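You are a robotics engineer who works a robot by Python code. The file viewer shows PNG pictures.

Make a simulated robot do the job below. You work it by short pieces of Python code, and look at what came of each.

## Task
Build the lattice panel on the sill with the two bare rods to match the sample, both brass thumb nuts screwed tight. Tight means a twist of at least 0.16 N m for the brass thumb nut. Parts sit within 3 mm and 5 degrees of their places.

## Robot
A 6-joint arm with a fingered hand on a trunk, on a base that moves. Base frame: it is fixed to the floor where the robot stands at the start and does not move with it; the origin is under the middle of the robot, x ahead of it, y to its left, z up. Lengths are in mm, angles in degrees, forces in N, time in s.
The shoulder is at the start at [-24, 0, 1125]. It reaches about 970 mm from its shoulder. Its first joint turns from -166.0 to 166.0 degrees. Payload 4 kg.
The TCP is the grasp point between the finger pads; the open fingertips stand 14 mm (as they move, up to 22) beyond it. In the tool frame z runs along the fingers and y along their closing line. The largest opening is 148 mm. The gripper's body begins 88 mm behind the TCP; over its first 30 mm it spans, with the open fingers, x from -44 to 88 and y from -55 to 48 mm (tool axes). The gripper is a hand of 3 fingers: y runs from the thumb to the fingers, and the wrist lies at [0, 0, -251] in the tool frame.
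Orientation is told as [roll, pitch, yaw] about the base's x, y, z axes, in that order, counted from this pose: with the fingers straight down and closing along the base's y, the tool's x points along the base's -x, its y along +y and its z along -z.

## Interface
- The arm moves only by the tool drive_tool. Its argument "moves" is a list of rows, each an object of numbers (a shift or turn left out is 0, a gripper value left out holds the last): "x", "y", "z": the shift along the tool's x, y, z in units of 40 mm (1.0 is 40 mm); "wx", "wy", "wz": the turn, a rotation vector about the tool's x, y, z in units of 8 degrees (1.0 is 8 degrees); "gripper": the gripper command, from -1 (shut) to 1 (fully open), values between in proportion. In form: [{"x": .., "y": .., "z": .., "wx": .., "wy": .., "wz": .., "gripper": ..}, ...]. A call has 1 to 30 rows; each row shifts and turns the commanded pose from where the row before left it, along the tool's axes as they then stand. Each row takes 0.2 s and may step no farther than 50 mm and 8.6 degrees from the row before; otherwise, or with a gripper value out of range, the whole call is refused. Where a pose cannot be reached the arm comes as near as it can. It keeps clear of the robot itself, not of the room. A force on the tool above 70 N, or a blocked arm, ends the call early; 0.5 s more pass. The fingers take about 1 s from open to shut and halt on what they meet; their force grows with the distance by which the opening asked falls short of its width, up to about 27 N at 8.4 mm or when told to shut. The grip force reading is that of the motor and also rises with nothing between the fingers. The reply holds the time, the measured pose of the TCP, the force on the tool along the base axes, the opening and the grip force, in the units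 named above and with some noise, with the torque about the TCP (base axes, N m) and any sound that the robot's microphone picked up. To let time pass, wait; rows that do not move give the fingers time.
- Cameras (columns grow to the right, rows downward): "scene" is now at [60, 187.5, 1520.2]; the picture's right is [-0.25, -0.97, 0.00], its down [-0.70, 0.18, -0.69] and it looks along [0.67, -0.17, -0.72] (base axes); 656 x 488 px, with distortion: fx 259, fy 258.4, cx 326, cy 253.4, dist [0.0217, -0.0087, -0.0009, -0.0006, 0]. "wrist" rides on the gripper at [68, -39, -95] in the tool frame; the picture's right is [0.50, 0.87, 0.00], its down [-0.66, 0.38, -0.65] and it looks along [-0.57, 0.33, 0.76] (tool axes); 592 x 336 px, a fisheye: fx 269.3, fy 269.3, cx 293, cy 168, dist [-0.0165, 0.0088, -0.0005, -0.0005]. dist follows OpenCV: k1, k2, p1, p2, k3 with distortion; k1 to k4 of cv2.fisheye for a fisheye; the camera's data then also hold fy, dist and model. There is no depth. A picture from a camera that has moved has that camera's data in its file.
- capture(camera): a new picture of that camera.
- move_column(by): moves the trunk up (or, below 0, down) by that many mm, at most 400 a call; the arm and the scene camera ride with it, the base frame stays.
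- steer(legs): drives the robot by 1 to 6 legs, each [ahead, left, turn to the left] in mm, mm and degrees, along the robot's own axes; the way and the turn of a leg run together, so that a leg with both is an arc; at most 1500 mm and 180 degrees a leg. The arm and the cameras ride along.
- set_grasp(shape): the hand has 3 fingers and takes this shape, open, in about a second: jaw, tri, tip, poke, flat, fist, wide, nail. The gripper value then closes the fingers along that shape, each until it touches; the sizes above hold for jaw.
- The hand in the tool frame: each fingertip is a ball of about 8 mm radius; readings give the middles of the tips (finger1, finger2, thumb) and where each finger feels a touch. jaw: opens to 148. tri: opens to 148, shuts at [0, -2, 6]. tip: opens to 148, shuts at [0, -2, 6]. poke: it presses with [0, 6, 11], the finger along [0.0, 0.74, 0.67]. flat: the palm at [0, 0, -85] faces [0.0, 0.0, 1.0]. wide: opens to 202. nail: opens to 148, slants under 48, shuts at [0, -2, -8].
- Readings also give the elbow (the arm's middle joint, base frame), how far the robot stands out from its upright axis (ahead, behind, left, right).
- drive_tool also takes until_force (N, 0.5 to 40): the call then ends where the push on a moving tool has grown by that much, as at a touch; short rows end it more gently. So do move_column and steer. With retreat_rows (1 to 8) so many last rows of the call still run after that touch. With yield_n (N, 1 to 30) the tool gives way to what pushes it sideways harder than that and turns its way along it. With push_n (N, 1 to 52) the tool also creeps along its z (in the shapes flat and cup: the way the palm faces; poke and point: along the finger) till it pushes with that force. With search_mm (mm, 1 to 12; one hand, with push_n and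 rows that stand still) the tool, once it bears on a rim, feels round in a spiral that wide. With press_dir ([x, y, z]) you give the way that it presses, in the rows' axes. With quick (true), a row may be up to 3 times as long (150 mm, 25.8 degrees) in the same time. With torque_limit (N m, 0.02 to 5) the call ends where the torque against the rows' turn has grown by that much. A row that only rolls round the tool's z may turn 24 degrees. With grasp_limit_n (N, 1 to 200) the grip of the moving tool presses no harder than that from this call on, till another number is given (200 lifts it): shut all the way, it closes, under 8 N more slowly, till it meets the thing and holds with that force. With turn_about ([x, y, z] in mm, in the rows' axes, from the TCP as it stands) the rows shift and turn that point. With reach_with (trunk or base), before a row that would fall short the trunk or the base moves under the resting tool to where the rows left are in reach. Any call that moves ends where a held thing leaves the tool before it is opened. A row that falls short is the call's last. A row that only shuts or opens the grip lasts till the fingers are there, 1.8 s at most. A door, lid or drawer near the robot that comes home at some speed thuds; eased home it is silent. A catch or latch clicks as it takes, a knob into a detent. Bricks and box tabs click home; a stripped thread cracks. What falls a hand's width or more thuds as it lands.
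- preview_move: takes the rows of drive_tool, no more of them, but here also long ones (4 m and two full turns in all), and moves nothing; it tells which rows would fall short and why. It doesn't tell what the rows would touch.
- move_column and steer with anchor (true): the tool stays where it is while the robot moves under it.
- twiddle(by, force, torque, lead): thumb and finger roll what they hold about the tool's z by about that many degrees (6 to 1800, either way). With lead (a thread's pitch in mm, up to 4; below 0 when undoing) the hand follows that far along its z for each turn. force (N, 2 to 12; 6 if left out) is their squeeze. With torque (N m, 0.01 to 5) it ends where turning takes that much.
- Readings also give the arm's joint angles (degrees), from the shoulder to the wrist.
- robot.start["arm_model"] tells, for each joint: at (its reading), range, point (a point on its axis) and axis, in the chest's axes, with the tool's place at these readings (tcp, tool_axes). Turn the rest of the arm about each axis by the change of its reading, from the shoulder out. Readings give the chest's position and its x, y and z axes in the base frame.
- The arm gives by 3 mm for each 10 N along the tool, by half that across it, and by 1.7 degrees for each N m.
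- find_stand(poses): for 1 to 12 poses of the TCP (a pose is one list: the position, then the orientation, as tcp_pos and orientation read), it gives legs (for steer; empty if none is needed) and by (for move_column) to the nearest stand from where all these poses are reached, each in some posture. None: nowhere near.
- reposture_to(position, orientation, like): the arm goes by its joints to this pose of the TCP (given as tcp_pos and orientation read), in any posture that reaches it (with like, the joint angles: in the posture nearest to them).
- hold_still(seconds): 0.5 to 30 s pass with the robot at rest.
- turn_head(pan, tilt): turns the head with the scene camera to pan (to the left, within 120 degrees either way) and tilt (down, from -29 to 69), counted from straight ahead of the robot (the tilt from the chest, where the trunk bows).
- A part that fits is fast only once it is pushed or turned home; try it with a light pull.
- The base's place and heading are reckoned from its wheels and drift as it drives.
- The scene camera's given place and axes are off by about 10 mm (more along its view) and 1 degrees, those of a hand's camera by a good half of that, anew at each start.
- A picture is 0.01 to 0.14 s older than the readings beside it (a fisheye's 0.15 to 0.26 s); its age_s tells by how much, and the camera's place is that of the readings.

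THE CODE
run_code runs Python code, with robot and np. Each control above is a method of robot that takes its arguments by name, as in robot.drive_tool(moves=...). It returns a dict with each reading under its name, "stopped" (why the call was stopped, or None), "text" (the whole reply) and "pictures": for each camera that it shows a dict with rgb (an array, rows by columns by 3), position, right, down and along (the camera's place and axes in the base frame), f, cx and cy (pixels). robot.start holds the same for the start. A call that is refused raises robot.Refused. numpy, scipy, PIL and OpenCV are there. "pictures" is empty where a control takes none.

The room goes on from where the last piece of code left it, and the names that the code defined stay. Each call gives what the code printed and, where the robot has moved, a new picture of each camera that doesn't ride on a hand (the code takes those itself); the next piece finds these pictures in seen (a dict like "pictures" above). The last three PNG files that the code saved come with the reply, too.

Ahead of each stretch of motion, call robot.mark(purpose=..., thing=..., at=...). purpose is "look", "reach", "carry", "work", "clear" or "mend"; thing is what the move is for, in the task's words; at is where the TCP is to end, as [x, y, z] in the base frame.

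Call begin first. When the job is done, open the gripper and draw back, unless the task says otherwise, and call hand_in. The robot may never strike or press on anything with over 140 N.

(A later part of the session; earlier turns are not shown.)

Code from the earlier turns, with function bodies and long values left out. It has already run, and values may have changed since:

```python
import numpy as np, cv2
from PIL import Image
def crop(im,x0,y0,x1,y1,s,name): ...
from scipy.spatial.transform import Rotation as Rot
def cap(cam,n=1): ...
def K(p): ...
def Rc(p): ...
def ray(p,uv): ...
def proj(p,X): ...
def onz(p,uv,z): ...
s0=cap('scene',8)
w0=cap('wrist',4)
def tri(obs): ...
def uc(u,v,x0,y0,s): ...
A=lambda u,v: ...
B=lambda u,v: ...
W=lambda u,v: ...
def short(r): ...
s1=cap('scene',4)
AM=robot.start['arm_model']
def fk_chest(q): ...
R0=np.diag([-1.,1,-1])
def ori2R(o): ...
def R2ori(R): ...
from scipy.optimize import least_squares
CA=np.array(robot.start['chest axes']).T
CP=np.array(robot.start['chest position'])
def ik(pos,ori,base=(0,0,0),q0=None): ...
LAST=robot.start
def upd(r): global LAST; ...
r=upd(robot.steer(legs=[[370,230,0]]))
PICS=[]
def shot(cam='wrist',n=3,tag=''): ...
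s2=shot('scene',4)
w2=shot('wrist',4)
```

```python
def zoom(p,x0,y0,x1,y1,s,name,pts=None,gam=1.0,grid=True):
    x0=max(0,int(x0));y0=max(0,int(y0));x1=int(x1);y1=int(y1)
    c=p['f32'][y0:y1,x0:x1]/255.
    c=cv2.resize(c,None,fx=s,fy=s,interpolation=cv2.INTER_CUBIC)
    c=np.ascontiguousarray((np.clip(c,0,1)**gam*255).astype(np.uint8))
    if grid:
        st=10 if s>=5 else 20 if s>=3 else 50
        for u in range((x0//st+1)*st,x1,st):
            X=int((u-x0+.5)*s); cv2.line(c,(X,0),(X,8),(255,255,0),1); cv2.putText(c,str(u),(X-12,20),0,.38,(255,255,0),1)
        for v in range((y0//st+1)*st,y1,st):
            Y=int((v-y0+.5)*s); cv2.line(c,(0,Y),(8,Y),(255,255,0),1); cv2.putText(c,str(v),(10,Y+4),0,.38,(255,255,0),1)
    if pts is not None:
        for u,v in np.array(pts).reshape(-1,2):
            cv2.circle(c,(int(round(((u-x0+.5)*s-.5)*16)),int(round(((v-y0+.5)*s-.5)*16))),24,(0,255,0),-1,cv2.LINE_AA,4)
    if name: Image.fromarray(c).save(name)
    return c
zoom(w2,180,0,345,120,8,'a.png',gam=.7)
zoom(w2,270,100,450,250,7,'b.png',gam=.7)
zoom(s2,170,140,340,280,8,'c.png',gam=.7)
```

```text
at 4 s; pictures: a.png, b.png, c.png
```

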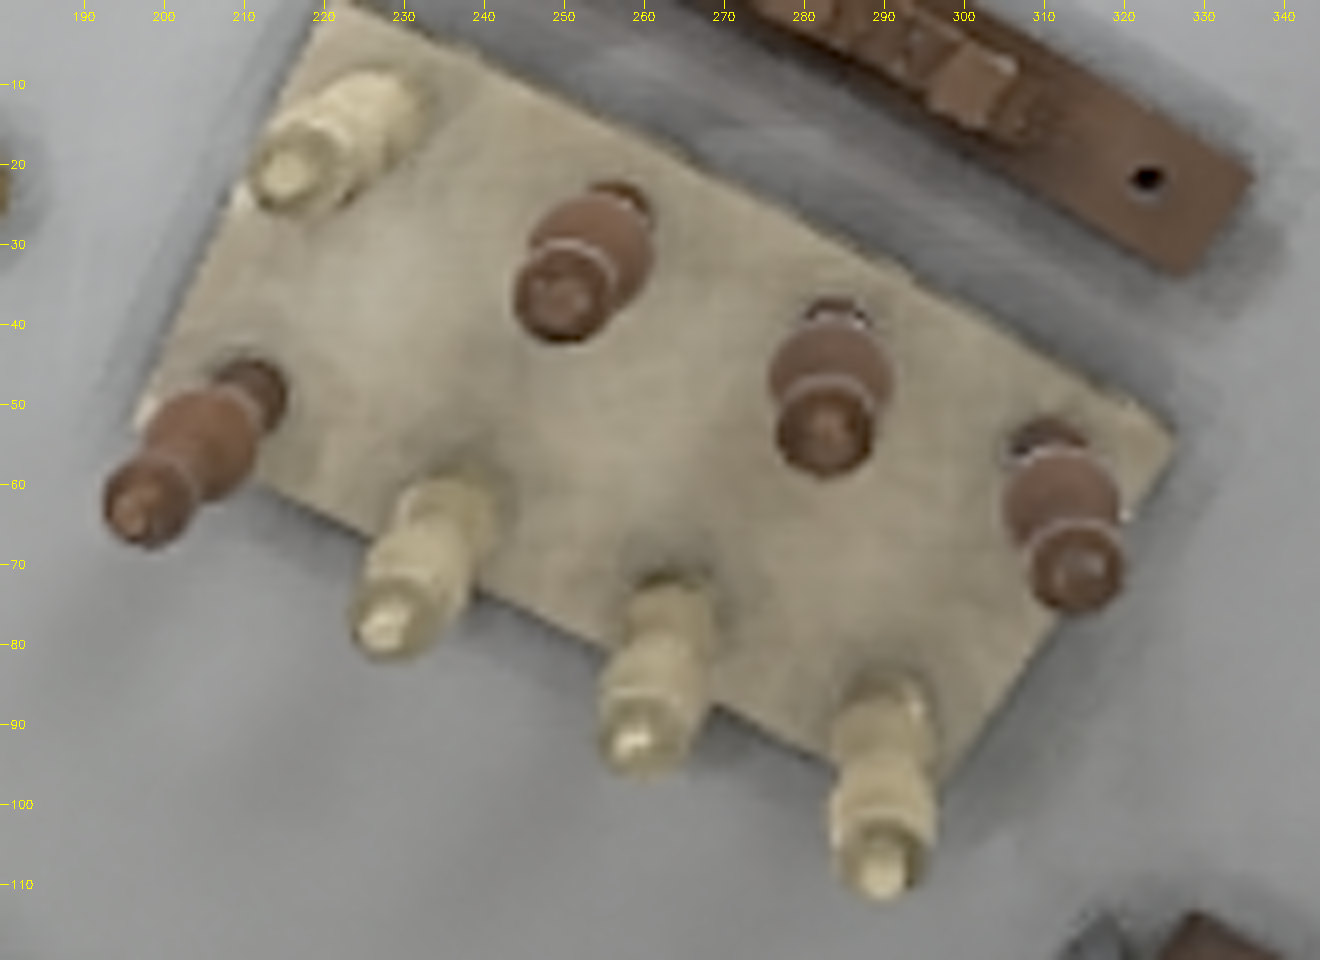

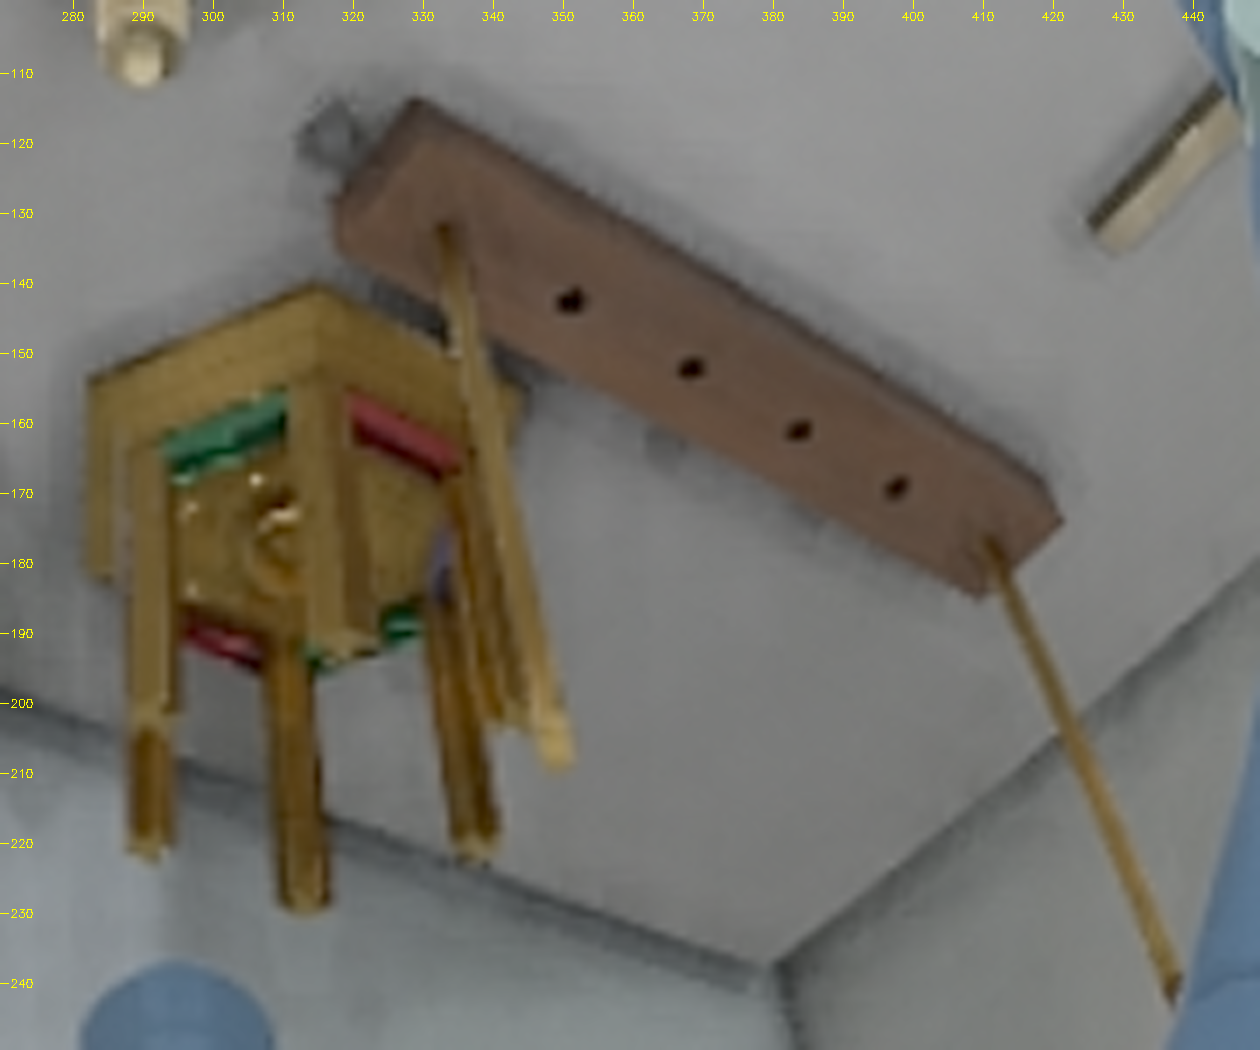

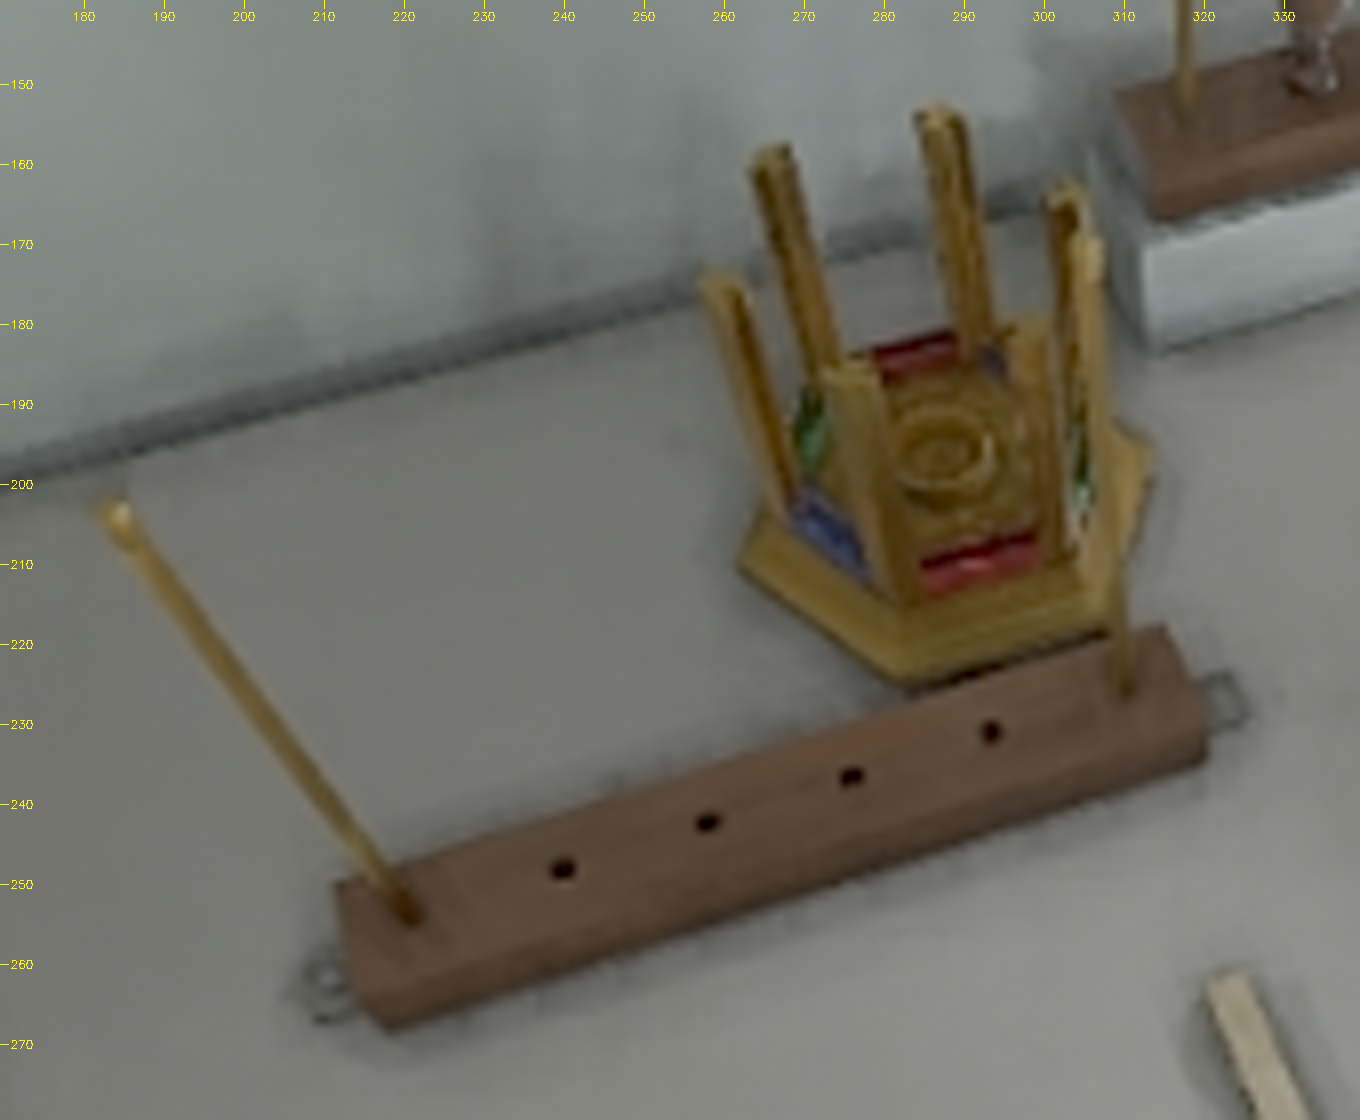

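```python
def reg(p,cam,r,tag):
    p['cam']=cam;p['tag']=tag;p['tcp']=np.array(r['tcp_pos'],float);p['ori']=np.array(r['orientation'],float);p['tips']=np.array(r['fingertips']);p['id']=len(PICS);PICS.append(p)
for p,c in((s0,'scene'),(s1,'scene'),(w0,'wrist')): reg(p,c,robot.start,'st0'); p['stand']=0
s2['stand']=1;w2['stand']=1
STAND=1
_shot=shot
def shot(cam='wrist',n=3,tag=''):
    p=_shot(cam,n,tag); p['stand']=STAND; return p
def blob(p,uv,r=4,sign=1):
    g=p['f32'].mean(2); u,v=uv
    for it in range(4):
        x0,y0=int(round(u)),int(round(v)); R=int(r+2)
        yy,xx=np.mgrid[y0-R:y0+R+1,x0-R:x0+R+1]; yy=np.clip(yy,0,g.shape[0]-1); xx=np.clip(xx,0,g.shape[1]-1)
        w=g[yy,xx]*sign; d=np.hypot(xx-u,yy-v)
        bg=np.median(w[(d>r-.5)&(d<r+1.5)]); lo=w[d<r].min()
        a=np.clip((bg-w)/(bg-lo)-.25,0,.5)*(d<r)
        u,v=(a*xx).sum()/a.sum(),(a*yy).sum()/a.sum()
    return (round(u,2),round(v,2))
OBS=[]  # (pic,name,uv,sigma)
def ob(p,name,uv,sig=.5):
    global OBS
    OBS=[o for o in OBS if not(o[0] is p and o[1]==name)]; OBS.append((p,name,np.array(uv,float),sig))
for n,uv in zip(['h1','h2','h3','h4'],[(397.5,169),(383.5,161),(368.5,152),(351,142.5)]): ob(w2,n,blob(w2,uv),.25)
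for n,uv in zip(['h1','h2','h3','h4'],[(240,248),(258,242),(276,236.5),(293.5,231)]): ob(s2,n,blob(s2,uv),.25)
for n,uv in zip(['h1','h2','h3','h4'],[A(311,695),A(389,685),A(464,673),A(539,662)]): ob(s0,n,blob(s0,uv,3),.3)
w0c=lambda u,v:uc(u,v,160,110,5)
for n,uv in zip(['h1','h2','h3','h4'],[w0c(1044,729),w0c(992,714),w0c(938,698),w0c(879,681)]): ob(w0,n,blob(w0,uv,3),.3)
ob(w2,'tL',blob(w2,(323,22)),.3); ob(s2,'tL',blob(s2,W(766,527),3),.3); ob(s0,'tL',blob(s0,A(851,809),3),.3); ob(w0,'tL',blob(w0,w0c(793,396),3),.3)
ob(s2,'tR',blob(s2,W(925,470),3),.3); ob(s0,'tR',blob(s0,A(1217,744),3),.3); ob(w0,'tR',blob(w0,w0c(331,192),3),.3)
ob(s2,'rodLtop',(184.3,203.7),.7); ob(s0,'rodLtop',A(78,448),.7); ob(w0,'rodLtop',w0c(1146,1002),.7)
ob(s2,'rodRtop',(305.3,169.7),.7); ob(w2,'rodRtop',(349,208),.7); ob(s0,'rodRtop',A(540,394),.7); ob(w0,'rodRtop',w0c(843,964),.7)
ob(s2,'rodL',(220.8,253.6),.7); ob(w2,'rodL',(410.6,177),.7); ob(s0,'rodL',A(232,706),.7)
ob(s2,'rodR',(310.3,225.6),.7); ob(w2,'rodR',(333,132.3),.7); ob(s0,'rodR',A(611,651),.7)
for n,a,b in [('nut1',(A(1143,628),W(424,367)),(W(871,407),W(347,48)))]:
    ob(s0,n,a[0],1);ob(w0,n,a[1],1);ob(s2,n,b[0],1);ob(w2,n,b[1],1)
ob(s0,'nut2',B(760,594),1);ob(w0,'nut2',W(108,168),1);ob(s2,'nut2',W(1168,354),1)
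ob(s2,'postFL',(275.5,185.8),1);ob(w2,'postFL',(342.5,202),1.5)
ob(s2,'postFR',(297.5,181),1);ob(w2,'postFR',(319,191.5),1)
ob(w2,'b1',(289.8,109),.6); ob(s2,'b1',W(719,412),1); ob(s0,'b1',A(782,570),.7)
CAL={'wrist':np.zeros(6),'scene':np.zeros(6)}; STD={0:np.zeros(3)}; PT={}; REF=1
def corr(p,cal=None,std=None):
    cal=CAL if cal is None else cal; std=STD if std is None else std
    c=cal[p['cam']]; R=Rc(p); t=p['position']+R@c[3:]; R=R@Rot.from_rotvec(np.radians(c[:3])).as_matrix()
    if p['stand'] in std:
        s=std[p['stand']]; Rz=Rot.from_euler('z',s[2],degrees=True).as_matrix(); o=np.array([800,200,0.])
        t=Rz@(t-o)+o+np.array([s[0],s[1],0]); R=Rz@R
    q={k:p[k] for k in('f','fy','cx','cy','dist','model')}; q.update(position=t,right=R[:,0],down=R[:,1],along=R[:,2]); return q
PRI=[]  # extra residual functions of (pts,cal)
def BA(verbose=True,use=None):
    global CAL,STD,PT
    O=[o for o in OBS if use is None or use(o)]
    names=sorted({o[1] for o in O}); 
    for n in names:
        if n not in PT:
            oo=[(corr(o[0]),o[2]) for o in O if o[1]==n]
            PT[n]=tri(oo)[0] if len(oo)>1 else onz(oo[0][0],oo[0][1],860)[0]
    sk=sorted(STD)
    x0=np.r_[CAL['wrist'],CAL['scene'],np.concatenate([STD[k] for k in sk]),np.concatenate([PT[n] for n in names])]
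    pics={id(o[0]):o[0] for o in O}; by={k:[o for o in O if id(o[0])==k] for k in pics}
    def un(x):
        cal={'wrist':x[:6],'scene':x[6:12]}; std={k:x[12+3*i:15+3*i] for i,k in enumerate(sk)}
        b=12+3*len(sk); return cal,std,{n:x[b+3*i:b+3*i+3] for i,n in enumerate(names)}
    def f(x,det=False):
        cal,std,pt=un(x); res=[];D=[]
        for k,p in pics.items():
            q=corr(p,cal,std); e=proj(q,[pt[o[1]] for o in by[k]])-np.array([o[2] for o in by[k]])
            sg=np.array([o[3] for o in by[k]])*(2 if p['cam']=='scene' else 1)
            res.append((e/sg[:,None]).ravel())
            if det: D+=[(p['id'],o[1],ee.round(2).tolist()) for o,ee in zip(by[k],e)]
        if det: return D
        res+= [cal['wrist']/np.array([.5,.5,.5,4,4,4]),cal['scene']/np.array([1,1,1,8,8,14])]+[std[k]/np.array([6,6,.5]) for k in sk]
        res+=[np.atleast_1d(g({**PT,**pt},cal)) for g in PRI]
        res.append((x[12+3*len(sk):]-x0[12+3*len(sk):])/300)
        return np.concatenate(res)
    s=least_squares(f,x0,loss='soft_l1',f_scale=2,x_scale='jac')
    cal,std,pt=un(s.x); CAL=cal; STD=std; PT.update(pt)
    sd=np.sqrt(np.diag(np.linalg.pinv(s.jac.T@s.jac))); sc,ss,sp=un(sd)
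    if verbose:
        print('cost',round(s.cost,1),'n',len(s.fun)); 
        for k in cal: print(k,cal[k].round(2),sc[k].round(2))
        print({k:v.round(2) for k,v in std.items()})
        for n in names: print(n,pt[n].round(1),sp[n].round(1))
        print([d for d in f(s.x,True) if np.hypot(*d[2])>.8])
    return f(s.x,True)
_=BA()
```

```text
cost 3.8 n 160
wrist [ 0.08 -0.18  0.15 -1.43  0.73  0.43] [0.24 0.38 0.36 3.8  3.68 3.75]
scene [-0.51  0.04  0.19  0.55  3.48  6.17] [0.36 0.4  0.41 5.43 6.23 5.05]
{0: array([0.9 , 6.4 , 0.41])}
b1 [813.7 149.6 933.2] [5.9 4.8 9.3]
h1 [860.7 499.3 846.4] [5.8 5.7 9. ]
h2 [860.  445.6 846.7] [5.7 5.3 8.7]
h3 [858.4 391.  848.2] [5.6 5.1 8.4]
h4 [857.7 336.9 848.4] [5.6 4.9 8.2]
nut1 [ 795.8 -126.2  834.5] [6.2 6.4 8.5]
nut2 [ 702.4 -668.5  831.3] [12.9 17.4 15.3]
postFL [934.5 348.2 967.3] [ 8.8  6.7 10.2]
postFR [933.1 286.3 965.5] [8.4 6.1 9.9]
rodL [861.3 553.4 847.7] [ 6.5  7.1 10.2]
rodLtop [ 857.5  552.3 1068.2] [6.7 6.8 8.1]
rodR [855.9 283.1 849.5] [6.3 5.4 9.7]
rodRtop [ 854.4  283.7 1070.6] [5.6 4.6 6.4]
tL [663.5 133.7 837. ] [4.5 4.9 7.3]
tR [ 660.1 -134.8  837.2] [5.6 6.1 7.9]
[(0, 'b1', [-0.02, -0.84])]
at 4 s; pictures: none, as the robot has not moved
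```

```python
CMD={'p':np.array(LAST['tcp_pos'],float),'R':ori2R(LAST['orientation']),'g':1.0}
def sync():
    CMD['p']=np.array(LAST['tcp_pos'],float); CMD['R']=ori2R(LAST['orientation'])
def g_of(gap): return float(np.clip(gap/74.-1,-1,1))
def rows_for(way,gap=None,step=36,astep=7.5,ease=True,start=None,gspan=(0,1),rad=40):
    # way: list of (pos,ori or R); rounded corners, eased ends
    p0,Rr=(CMD['p'],CMD['R']) if start is None else start
    P=[p0]+[np.array(w[0],float) for w in way]; Rs=[Rr]
    for w in way: Rs.append(Rs[-1] if w[1] is None else (np.array(w[1]) if np.ndim(w[1])==2 else ori2R(w[1])))
    rv=[np.zeros(3)]+[Rot.from_matrix(R@Rr.T).as_rotvec() for R in Rs[1:]]
    Q=np.c_[np.array(P)/step,np.degrees(np.array(rv))/astep]
    dense=[Q[0]]
    for i in range(1,len(Q)-1):
        l0=np.linalg.norm(P[i]-P[i-1]); l1=np.linalg.norm(P[i+1]-P[i])
        a=Q[i]+(Q[i-1]-Q[i])*min(.45,rad/max(l0,1e-6)); b=Q[i]+(Q[i+1]-Q[i])*min(.45,rad/max(l1,1e-6))
        for t in np.linspace(0,1,12): dense.append((1-t)**2*a+2*t*(1-t)*Q[i]+t*t*b)
    dense.append(Q[-1]); dense=np.array(dense)
    d=np.diff(dense,axis=0); s=np.r_[0,np.cumsum(np.maximum(np.linalg.norm(d[:,:3],axis=1),np.linalg.norm(d[:,3:],axis=1))+1e-9)]
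    L=s[-1]
    if ease and L>.3:
        n=int(np.ceil(L+1.6)); w=np.ones(n); w[0]=.4; w[-1]=.25
        if n>3: w[-2]=.75
    else: n=max(1,int(np.ceil(L-1e-6))); w=np.ones(n)
    u=np.cumsum(w)/w.sum(); rows=[]; pp,RR=p0,Rr
    for k,uu in enumerate(u):
        q=np.array([np.interp(uu*L,s,dense[:,j]) for j in range(6)])
        pn=q[:3]*step; Rn=Rot.from_rotvec(np.radians(q[3:]*astep)).as_matrix()@Rr
        dp=RR.T@(pn-pp)/40; dw=np.degrees(Rot.from_matrix(RR.T@Rn).as_rotvec())/8
        row=dict(zip(('x','y','z','wx','wy','wz'),[float(round(v,5)) for v in np.r_[dp,dw]]))
        if gap is not None:
            f=np.clip(((k+1)/n-gspan[0])/(gspan[1]-gspan[0]),0,1); row['gripper']=float(CMD['g']+(g_of(gap)-CMD['g'])*f)
        rows.append(row); pp,RR=pn,Rn
    return rows,pp,RR
def path(way,gap=None,step=36,astep=7.5,ease=True,gspan=(0,1),rad=40,check=True,quiet=False,**kw):
    rows,pp,RR=rows_for(way,gap,step,astep,ease,None,gspan,rad)
    assert len(rows)<=30,len(rows)
    if check:
        pv=robot.preview_move(moves=rows)
        if 'row' in str(pv.get('would fall short','')).split('(')[0] and 'no' not in str(pv.get('would fall short',''))[:4]:
            print('PREVIEW',pv['text']); raise RuntimeError('short')
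    r=upd(robot.drive_tool(moves=rows,**kw))
    if gap is not None: CMD['g']=g_of(gap)
    if r['stopped']: sync()
    else: CMD['p'],CMD['R']=pp,RR
    if not quiet: print(short(r))
    return r
def go(pos,ori=None,**kw): return path([(pos,ori)],**kw)
print(robot.preview_move(moves=rows_for([((795,160,1080),(0,0,-30))],70)[0])['text'])
robot.mark(purpose='reach',thing='light spindle, back left in the block',at=[814,150,925])
r=go((795,160,1080),(0,0,-30),gap=70); print(r['text']); print(r['pictures'].keys())
w3=shot(); zoom(w3,0,0,592,336,2,'a.png',gam=.8)
s3=shot('scene'); zoom(s3,250,0,500,280,4,'b.png',gam=.8)
```

```text
every row is in reach
fingertips at the last pose, as now bent (base frame): [[755.0, 232.0, 1075.0], [878.0, 161.0, 1075.0], [756.0, 90.0, 1075.0]]
{'stopped': None, 't': 6.6, 'tcp_pos': [795.8, 161.3, 1080.7], 'orientation': [0.2, 0.1, -29.9], 'wrist_force': [-0.2, 0.7, 0.3], 'torque': [0.0, 0.01, 0.03], 'finger_gap': 69.5, 'finger_force': 0.1}
t: 6.6
tcp_pos: [795.8, 161.3, 1080.7]
orientation: [0.2, 0.1, -29.9]
wrist_force: [-0.2, 0.7, 0.3]
torque: [0.0, 0.01, 0.03]
finger_gap: 69.5
finger_force: 0.1
shape: jaw
fingertips: [[38.0, 21.3, 6.5], [-37.2, 21.1, 5.7], [0.2, -42.9, 6.2]]
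joint angles: [9.8, 8.0, 0.0, 105.2, 1.7, 59.3, -70.5]
elbow: [484.5, 216.1, 1476.0]
joints allow a turn about the tool's z of: [240.0, -100.0]
trunk travel left (down, up): [-275.0, 42.0]
robot x, y, heading: [378.1, 227.8, 0.1]
stands out: [499.0, 278.0, 351.0, 260.0]
chest position: [318.8, 230.6, 1128.8]
chest axes: [[0.9912, 0.0034, -0.1322], [-0.0034, 1.0, 0.0], [0.1322, 0.0004, 0.9912]]
head pan, tilt: [-22.1, 60.1]
dict_keys([])
at 7 s; pictures: scene, a.png, b.png
```

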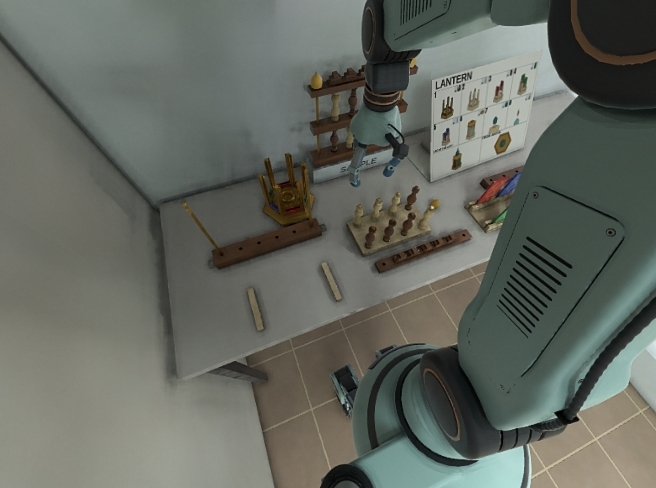

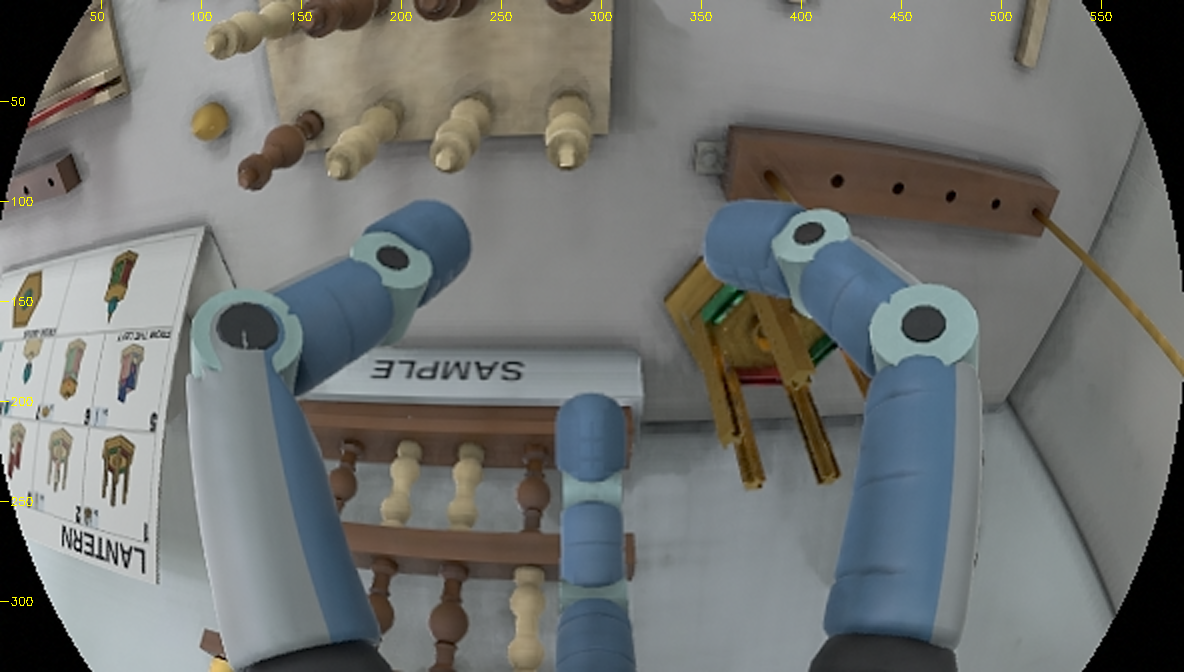

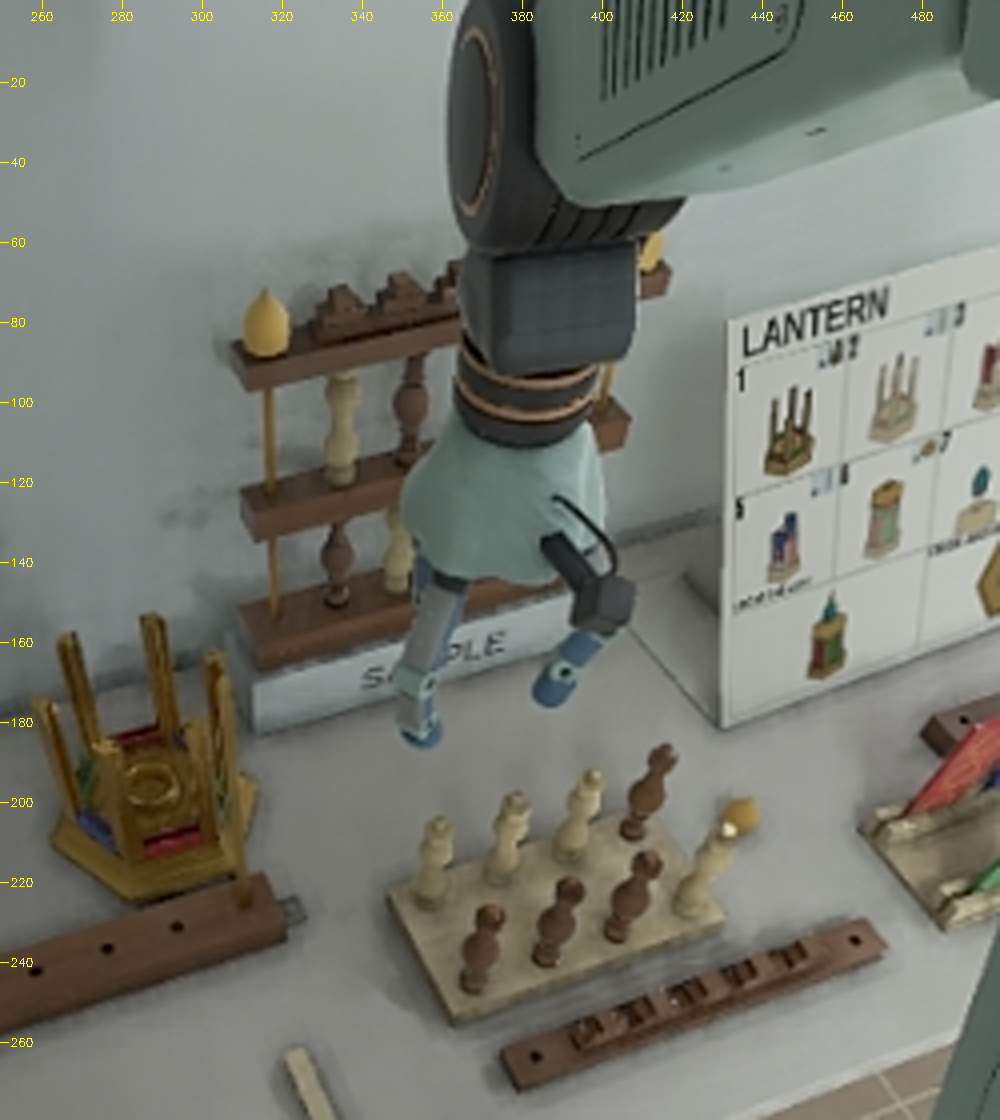

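```python
for i in range(5):
    r=robot.capture(camera='wrist'); p=r['pictures']['wrist']; print(p['position'],p['along'],p['right'])
print(w3['position'],w3['tcp']+ori2R(w3['ori'])@np.array([68,-39,-95]))
for i in range(3):
    r=robot.capture(camera='scene'); p=r['pictures']['scene']; print(p['position'],p['along'],p['right'])
print(s2['position'],s2['along'])
zoom(w3,90,0,320,110,6,'a.png',gam=.8)
zoom(w3,150,205,300,336,8,'b.png',gam=.8)
zoom(w3,340,50,540,130,7,'c.png',gam=.7)
```

```text
[ 718.9  160.5 1176.1] [ 0.6544  0.004  -0.7561] [-0.0011  1.      0.0043]
[ 718.9  160.5 1176.1] [ 0.6544  0.004  -0.7561] [-0.0011  1.      0.0043]
[ 718.9  160.5 1176.1] [ 0.6544  0.004  -0.7561] [-0.0011  1.      0.0043]
[ 718.9  160.5 1176.1] [ 0.6544  0.004  -0.7561] [-0.0011  1.      0.0043]
[ 718.9  160.5 1176.1] [ 0.6544  0.004  -0.7561] [-0.0011  1.      0.0043]
[ 718.9  160.5 1176.1] [ 717.38843299  161.01834077 1175.68182367]
[ 413.1  412.9 1500.4] [ 0.4631 -0.186  -0.8666] [-0.3727 -0.928   0.    ]
[ 413.1  412.9 1500.4] [ 0.4631 -0.186  -0.8666] [-0.3727 -0.928   0.    ]
[ 413.1  412.9 1500.4] [ 0.4631 -0.186  -0.8666] [-0.3727 -0.928   0.    ]
[ 411.3  411.7 1500.5] [ 0.4639 -0.1856 -0.8662]
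at 7 s; pictures: a.png, b.png, c.png
```

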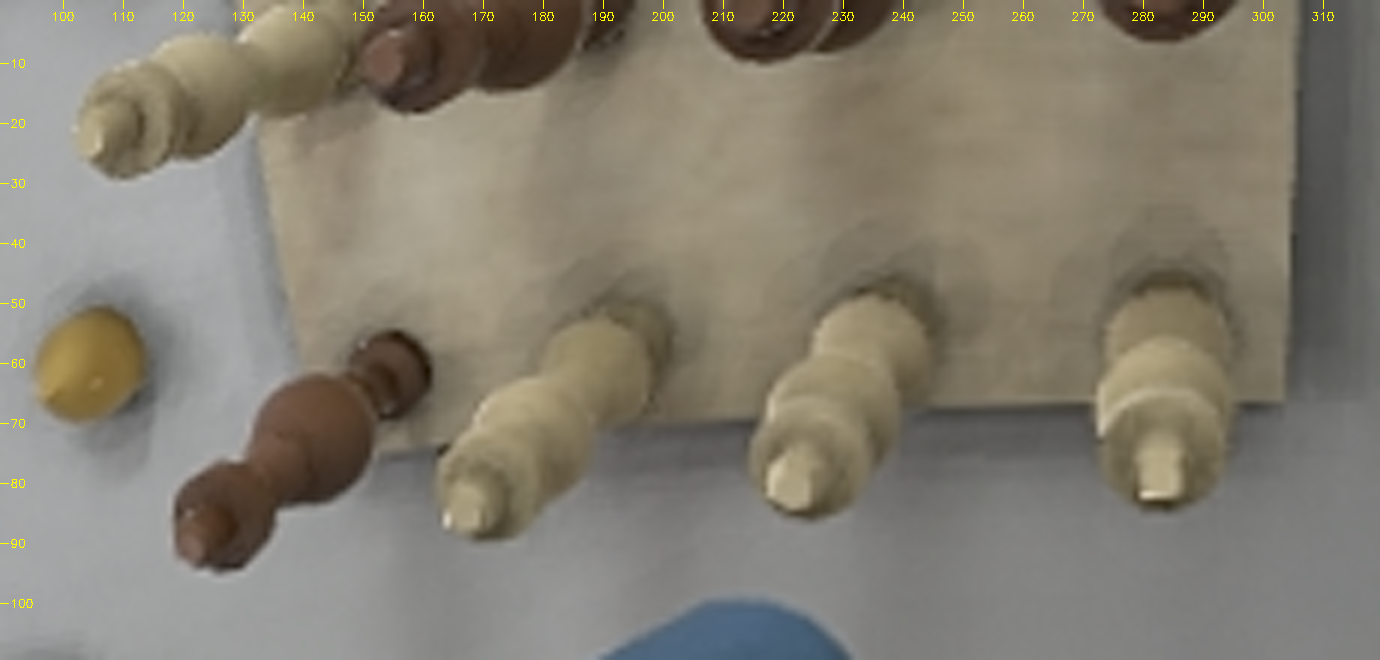

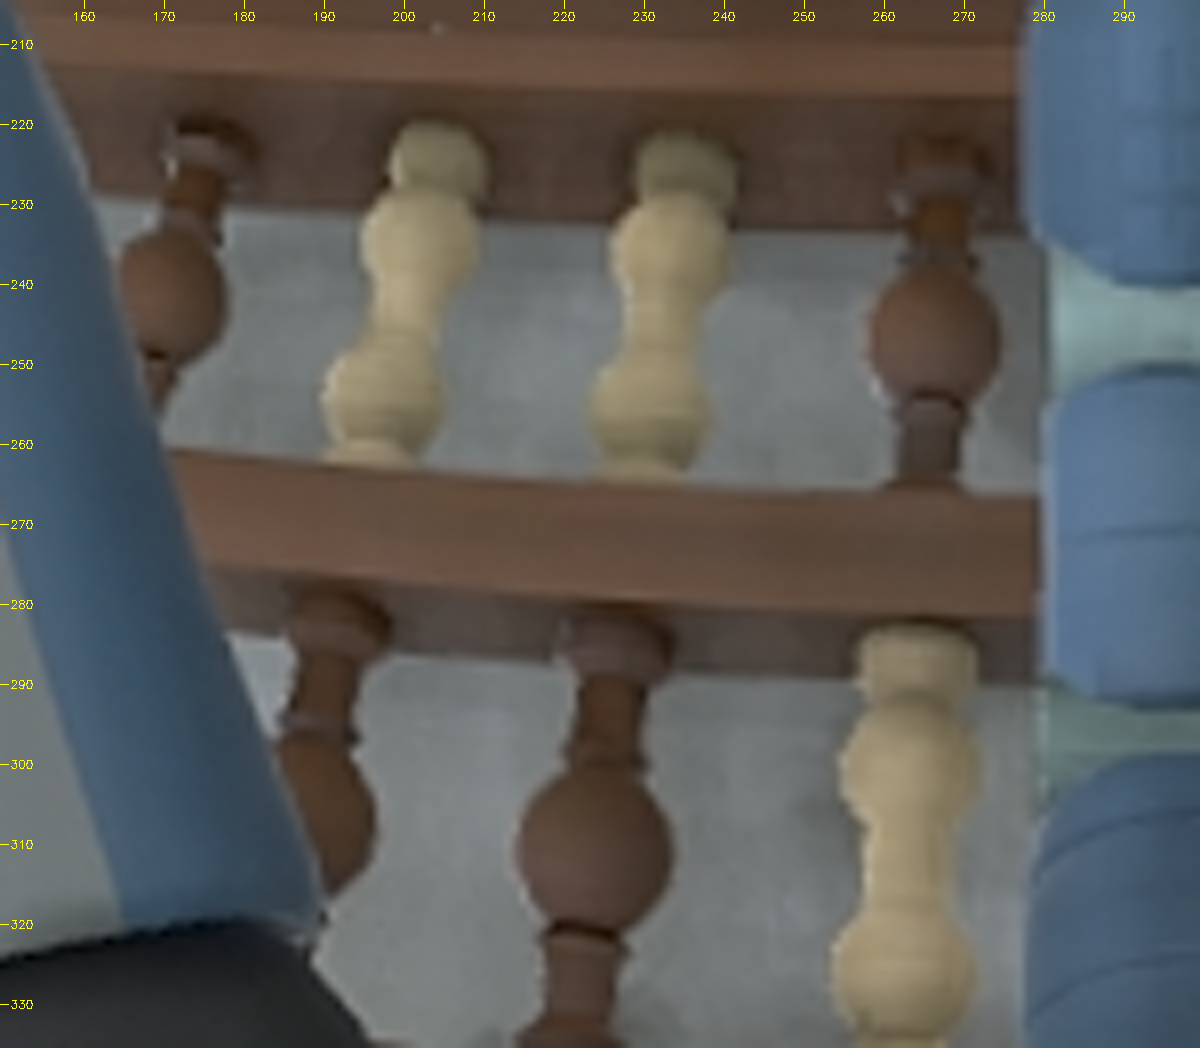

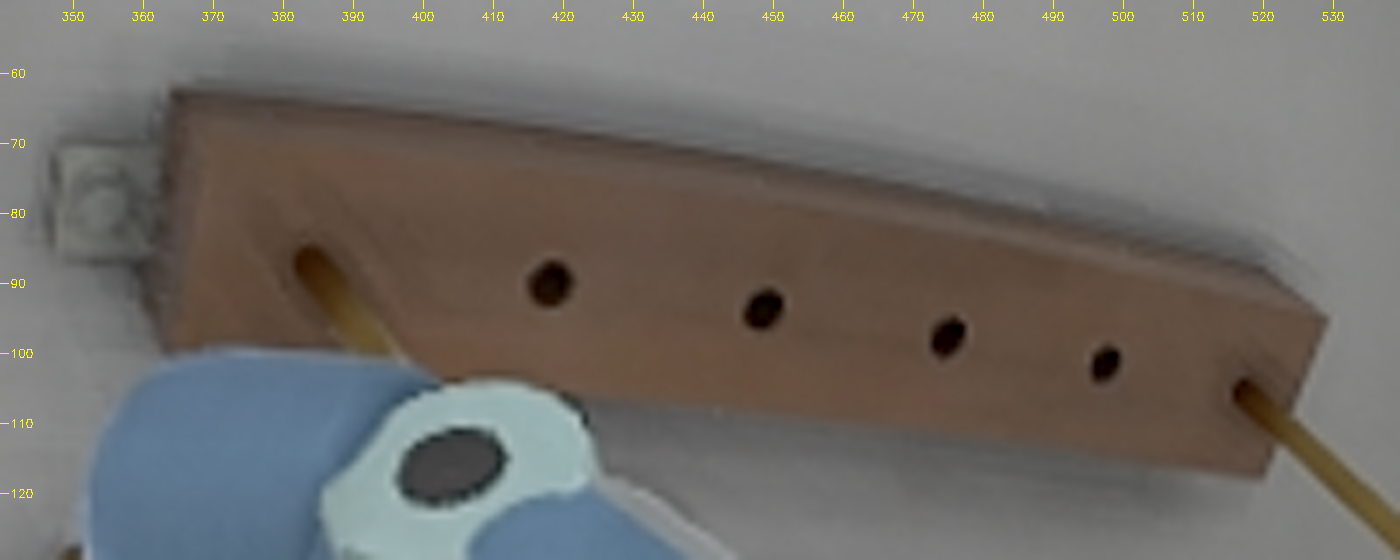

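```python
for p in (w0,w2,w3):
    R=ori2R(p['ori']); print(R.T@(p['position']-p['tcp']), np.degrees(Rot.from_matrix(R.T@Rc(p)).as_rotvec()))
for n,uv in zip(['h1','h2','h3','h4'],[(497.4,101.4),(475,97.5),(448.6,93.7),(418,90)]): ob(w3,n,blob(w3,uv,5.5),.2)
for n,uv in zip(['h1','h2','h3','h4'],[(240,248),(258,242),(276,236.5),(293.5,231)]): ob(s3,n,blob(s3,uv),.25); print(blob(s3,uv),blob(s2,uv))
ob(w3,'rodL',(517.3,105.7),.6); ob(w3,'rodR',(383.7,87),.6)
ob(w3,'b1',(282.7,80.8),.6); ob(w3,'nut1',(104.5,60.3),1)
ob(w3,'b2',(221,81),.7); ob(w3,'b3',(167.3,85),.7); ob(w3,'b4',(122,89.8),.7); ob(w3,'f4',(105,21.5),.7); ob(w3,'f3',(153.3,9.5),.7)
ob(w2,'b2',(258.7,92.5),.6); ob(w2,'b3',(226.7,78.3),.6); ob(w2,'b4',(195.8,63.7),.6); ob(w2,'f4',(214.5,21.5),.6); ob(w2,'f3',(249,37.2),.6)
ob(w3,'postFR',W(797,378),1)
PRI=[lambda P,c:np.r_[[(P[n][2]-P['h1'][2])/.2 for n in('h2','h3','h4','rodL','rodR')]],
     lambda P,c:np.r_[(P['h1']-2*P['h2']+P['h3'])/.1,(P['h2']-2*P['h3']+P['h4'])/.1,(P['rodL']-2*P['h1']+P['h2'])/.1,(P['h3']-2*P['h4']+P['rodR'])/.1],
     lambda P,c:np.r_[(P['rodL']-P['rodLtop'])[:2]/.3,(P['rodR']-P['rodRtop'])[:2]/.3,(P['rodLtop'][2]-P['rodRtop'][2])/.2]]
_=BA()
```

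```text
[ 68.26535341 -37.8        -94.68099875] [-37.15316726 -21.47324131  57.35034789]
[ 67.49978666 -38.38195716 -95.91795538] [-36.9813781  -21.2770561   57.32917722]
[ 66.4319732  -38.69438289 -95.41984945] [-37.00554265 -21.35307753  57.38430162]
(np.float64(240.22), np.float64(248.23)) (np.float64(239.96), np.float64(248.15))
(np.float64(258.43), np.float64(242.48)) (np.float64(258.01), np.float64(242.37))
(np.float64(276.34), np.float64(236.79)) (np.float64(275.94), np.float64(236.64))
(np.float64(293.87), np.float64(231.32)) (np.float64(293.5), np.float64(231.01))
cost 14.3 n 243
wrist [ 0.09  0.03  0.64 -6.79 -2.03 -1.65] [0.12 0.21 0.25 2.17 2.83 3.11]
scene [-0.7   0.19  0.58  1.84  1.08  6.08] [0.32 0.32 0.31 5.17 5.02 4.62]
{0: array([-0.73,  7.59,  0.39])}
b1 [816.  146.  929.7] [2.4 1.6 6.1]
b2 [814.1  84.2 927.1] [2.  1.6 5.6]
b3 [813.6  23.6 926.5] [1.7 1.6 4.9]
b4 [811.2 -35.9 927.5] [1.7 1.7 4.7]
f3 [730.7  26.5 930.4] [1.4 1.7 4.7]
f4 [729.9 -34.3 928.9] [1.5 1.8 4.6]
h1 [859.5 495.3 848.7] [2.8 3.2 5.1]
h2 [858.5 441.4 848.7] [2.6 2.8 5.1]
h3 [857.4 387.5 848.7] [2.4 2.5 5.1]
h4 [856.4 333.7 848.7] [2.3 2.2 5.1]
nut1 [ 794.4 -130.   828.8] [2.1 2.2 5.5]
nut2 [ 692.4 -668.   830.1] [10.6 13.  13.2]
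postFL [934.2 343.7 967.2] [7.  5.3 8.7]
postFR [933.  280.3 964.9] [6.5 4.1 7.6]
rodL [860.6 549.2 848.7] [3.  3.6 5.1]
rodLtop [ 860.5  549.2 1069.2] [3.  3.6 4.4]
rodR [855.4 279.8 848.7] [2.2 1.9 5.1]
rodRtop [ 855.4  279.8 1069.2] [2.2 1.9 4.4]
tL [661.4 131.1 836.2] [1.6 2.  5.2]
tR [ 656.3 -137.8  835.2] [3.  1.7 5.9]
[(1, 'b1', [-0.77, 0.95]), (1, 'b2', [-0.54, 0.87]), (0, 'rodLtop', [-0.85, -0.61]), (0, 'nut1', [-1.36, 0.69]), (0, 'nut2', [-0.03, 0.91]), (0, 'b1', [-0.82, -1.22]), (2, 'nut1', [-0.48, 0.68])]
at 7 s; pictures: none, as the robot has not moved
```

```python
al=np.radians(40.9)
MR=np.array([[.5,.8660254,0],[-np.cos(al)*.8660254,np.cos(al)*.5,-np.sin(al)],[-np.sin(al)*.8660254,np.sin(al)*.5,np.cos(al)]]).T
print(np.degrees(Rot.from_matrix(MR).as_rotvec()))
MT=np.array([67.55,-39,-95.2])
def toolpose(p):
    R=Rc(p)@MR.T; return p['position']-R@MT,R
def now():
    p=robot.capture(camera='wrist')['pictures']['wrist']; return toolpose(p)
def sync():
    CMD['p'],CMD['R']=now()
for p in (w0,w2,w3): t,R=toolpose(p); print(t.round(1),R2ori(R).round(2),p['tcp'],p['ori'])
def sph(q,C,rho,n=36):
    d=C-q['position']; L=np.linalg.norm(d); d=d/L; a=np.cross(d,[0.3,0.1,1]); a/=np.linalg.norm(a); b=np.cross(d,a)
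    th=np.linspace(0,2*np.pi,n,endpoint=False); s=rho/L; c=np.sqrt(1-s*s)
    return proj(q,q['position']+100*(c*d+s*(np.outer(np.cos(th),a)+np.outer(np.sin(th),b))))
def tipsview(ps,name,rho=8):
    rows=[]
    for p in ps:
        t,R=toolpose(p); row=[]; gap=p.get('gap')
        for T in p['tips']:
            q=corr(p); C=t+R@T; u,v=proj(q,C)[0]
            row.append(zoom(p,int(u)-35,int(v)-35,int(u)+35,int(v)+35,6,None,pts=np.r_[sph(q,C,rho),[[u,v]]],gam=.8))
        rows.append(np.hstack(row))
    Image.fromarray(np.vstack(rows)).save(name)
tipsview([w2,w3],'a.png')
```

```text
[-37.03128305 -21.38002115  57.33594655]
[ 312.2 -147.4 1254.3] [ 0.07 -0.03 -0.04] [ 312.7 -148.7 1254.6] [0.  0.1 0. ]
[ 682.8   83.1 1254.5] [-0.    0.    0.14] [ 682.9   82.4 1253.9] [ 0.  -0.1  0.1]
[ 796.9  161.  1080.9] [  0.2    0.14 -29.94] [ 795.8  161.3 1080.7] [  0.2   0.1 -29.9]
at 7 s; pictures: a.png
```

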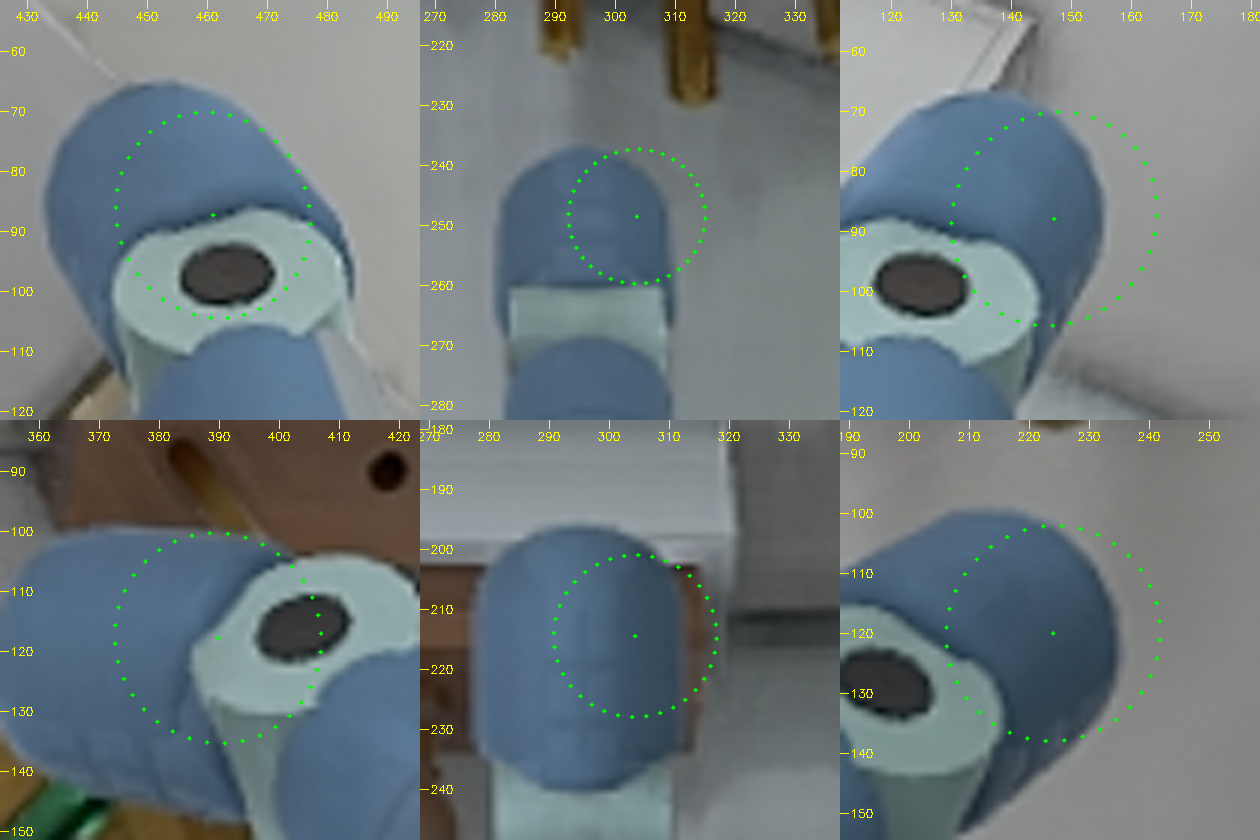

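```python
def toolcam(cal=None):
    c=(CAL if cal is None else cal)['wrist']; R=MR@Rot.from_rotvec(np.radians(c[:3])).as_matrix(); t=MT+MR@c[3:]
    q={k:w0[k] for k in('f','fy','cx','cy','dist','model')}; q.update(position=t,right=R[:,0],down=R[:,1],along=R[:,2]); return q
TIPOBS=[(147.9,[(453,86.5),(294.7,250.5),(135,88)]),(69.8,[(372.8,119.7),(294.9,212.7),(214.3,120)])]
def tipres(P,cal):
    q=toolcam(cal); out=[]
    for gap,uv in TIPOBS:
        r=gap/2+8; T=[[r*.866,r*.5,6],[-r*.866,r*.5,6],[0,-r,6]]; e=proj(q,T)-np.array(uv)
        out+=[e[1,0]/.5,(e[0,0]+e[2,0])/2/.7,(e[0,1]-e[2,1])/.7,(e[0,1]+e[2,1])/2/2,e[1,1]/2.5,(e[0,0]-e[2,0])/6]
    return np.array(out)
PRI.append(tipres)
OBS=[o for o in OBS if not(o[1]=='b1' and o[0]['cam']=='scene')]
_=BA(); print(tipres(PT,CAL).round(1))
sync()
b=PT['b1']
r=go((b[0]-2,b[1],980),(0,0,-30),gap=46)
w4=shot(); print(toolpose(w4)[0],R2ori(toolpose(w4)[1]),w4['tips'])
zoom(w4,0,0,592,336,2,'a.png',gam=.8); zoom(w4,220,40,370,220,6,'b.png',gam=.9,pts=proj(corr(w4),[b]))
```

```text
cost 22.7 n 251
wrist [-0.1  -0.37  0.28  0.13 -2.22 -2.01] [0.06 0.1  0.1  0.34 0.63 1.53]
scene [-0.4  -0.03  0.48  1.58  6.08  7.02] [0.29 0.25 0.17 3.52 4.67 3.96]
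{0: array([-2.61,  6.04,  0.3 ])}
b1 [818.2 150.5 925.7] [2.6 0.6 6.1]
b2 [815.8  87.7 924.4] [1.9 1.1 4.2]
b3 [815.1  26.6 924.9] [1.5 1.3 3. ]
b4 [812.4 -33.3 927. ] [1.4 1.5 2.8]
f3 [731.2  29.5 928.5] [1.  1.1 2.7]
f4 [730.3 -31.7 928.1] [1.  1.3 2.4]
h1 [859.6 498.2 847.5] [1.7 3.1 3.4]
h2 [858.7 444.6 847.5] [1.7 2.6 3.4]
h3 [857.9 391.1 847.5] [1.6 2.2 3.4]
h4 [857.  337.5 847.5] [1.6 1.8 3.4]
nut1 [ 795.8 -128.4  829. ] [1.8 2.1 3.7]
nut2 [ 702.9 -681.   820.3] [ 9.8 13.  12.3]
postFL [933.4 347.4 967.4] [6.9 5.2 7.9]
postFR [932.2 284.5 965.7] [6.4 3.8 6.7]
rodL [860.4 551.8 847.5] [1.8 3.5 3.4]
rodLtop [ 860.4  551.8 1068.2] [1.8 3.5 2.5]
rodR [856.2 283.9 847.5] [1.6 1.4 3.4]
rodRtop [ 856.1  284.  1068.2] [1.7 1.4 2.5]
tL [661.6 133.8 834.8] [1.1 1.1 3.6]
tR [ 658.6 -136.   832.2] [2.7 1.4 4.5]
[(1, 'rodRtop', [-1.03, 0.01]), (1, 'b1', [-0.88, 1.19]), (1, 'b2', [-0.67, 1.09]), (0, 'rodLtop', [-0.52, -1.09]), (0, 'rodRtop', [-1.04, -0.05]), (2, 'rodRtop', [-1.28, -0.15]), (2, 'rodL', [0.7, 0.41]), (4, 'rodLtop', [-0.87, 0.14]), (5, 'b2', [0.1, -0.97])]
[ 0.4  0.1 -0.4  0.2 -0.8 -0.5 -0.4  0.9 -0.8  0.1  0.4  1.2]
{'stopped': None, 't': 8.1, 'tcp_pos': [815.4, 147.5, 979.3], 'orientation': [-0.3, -0.2, -30.0], 'wrist_force': [0.1, 0.0, 0.5], 'torque': [0.0, 0.02, -0.02], 'finger_gap': 45.3, 'finger_force': 0.1}
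[814.92117803 147.95079392 979.91955679] [ -0.34920397  -0.21612461 -29.97527465] [[ 25.5  14.    5.2]
 [-25.3  15.    4.9]
 [  0.3 -29.8   6.1]]
at 8 s; pictures: scene, a.png, b.png
```

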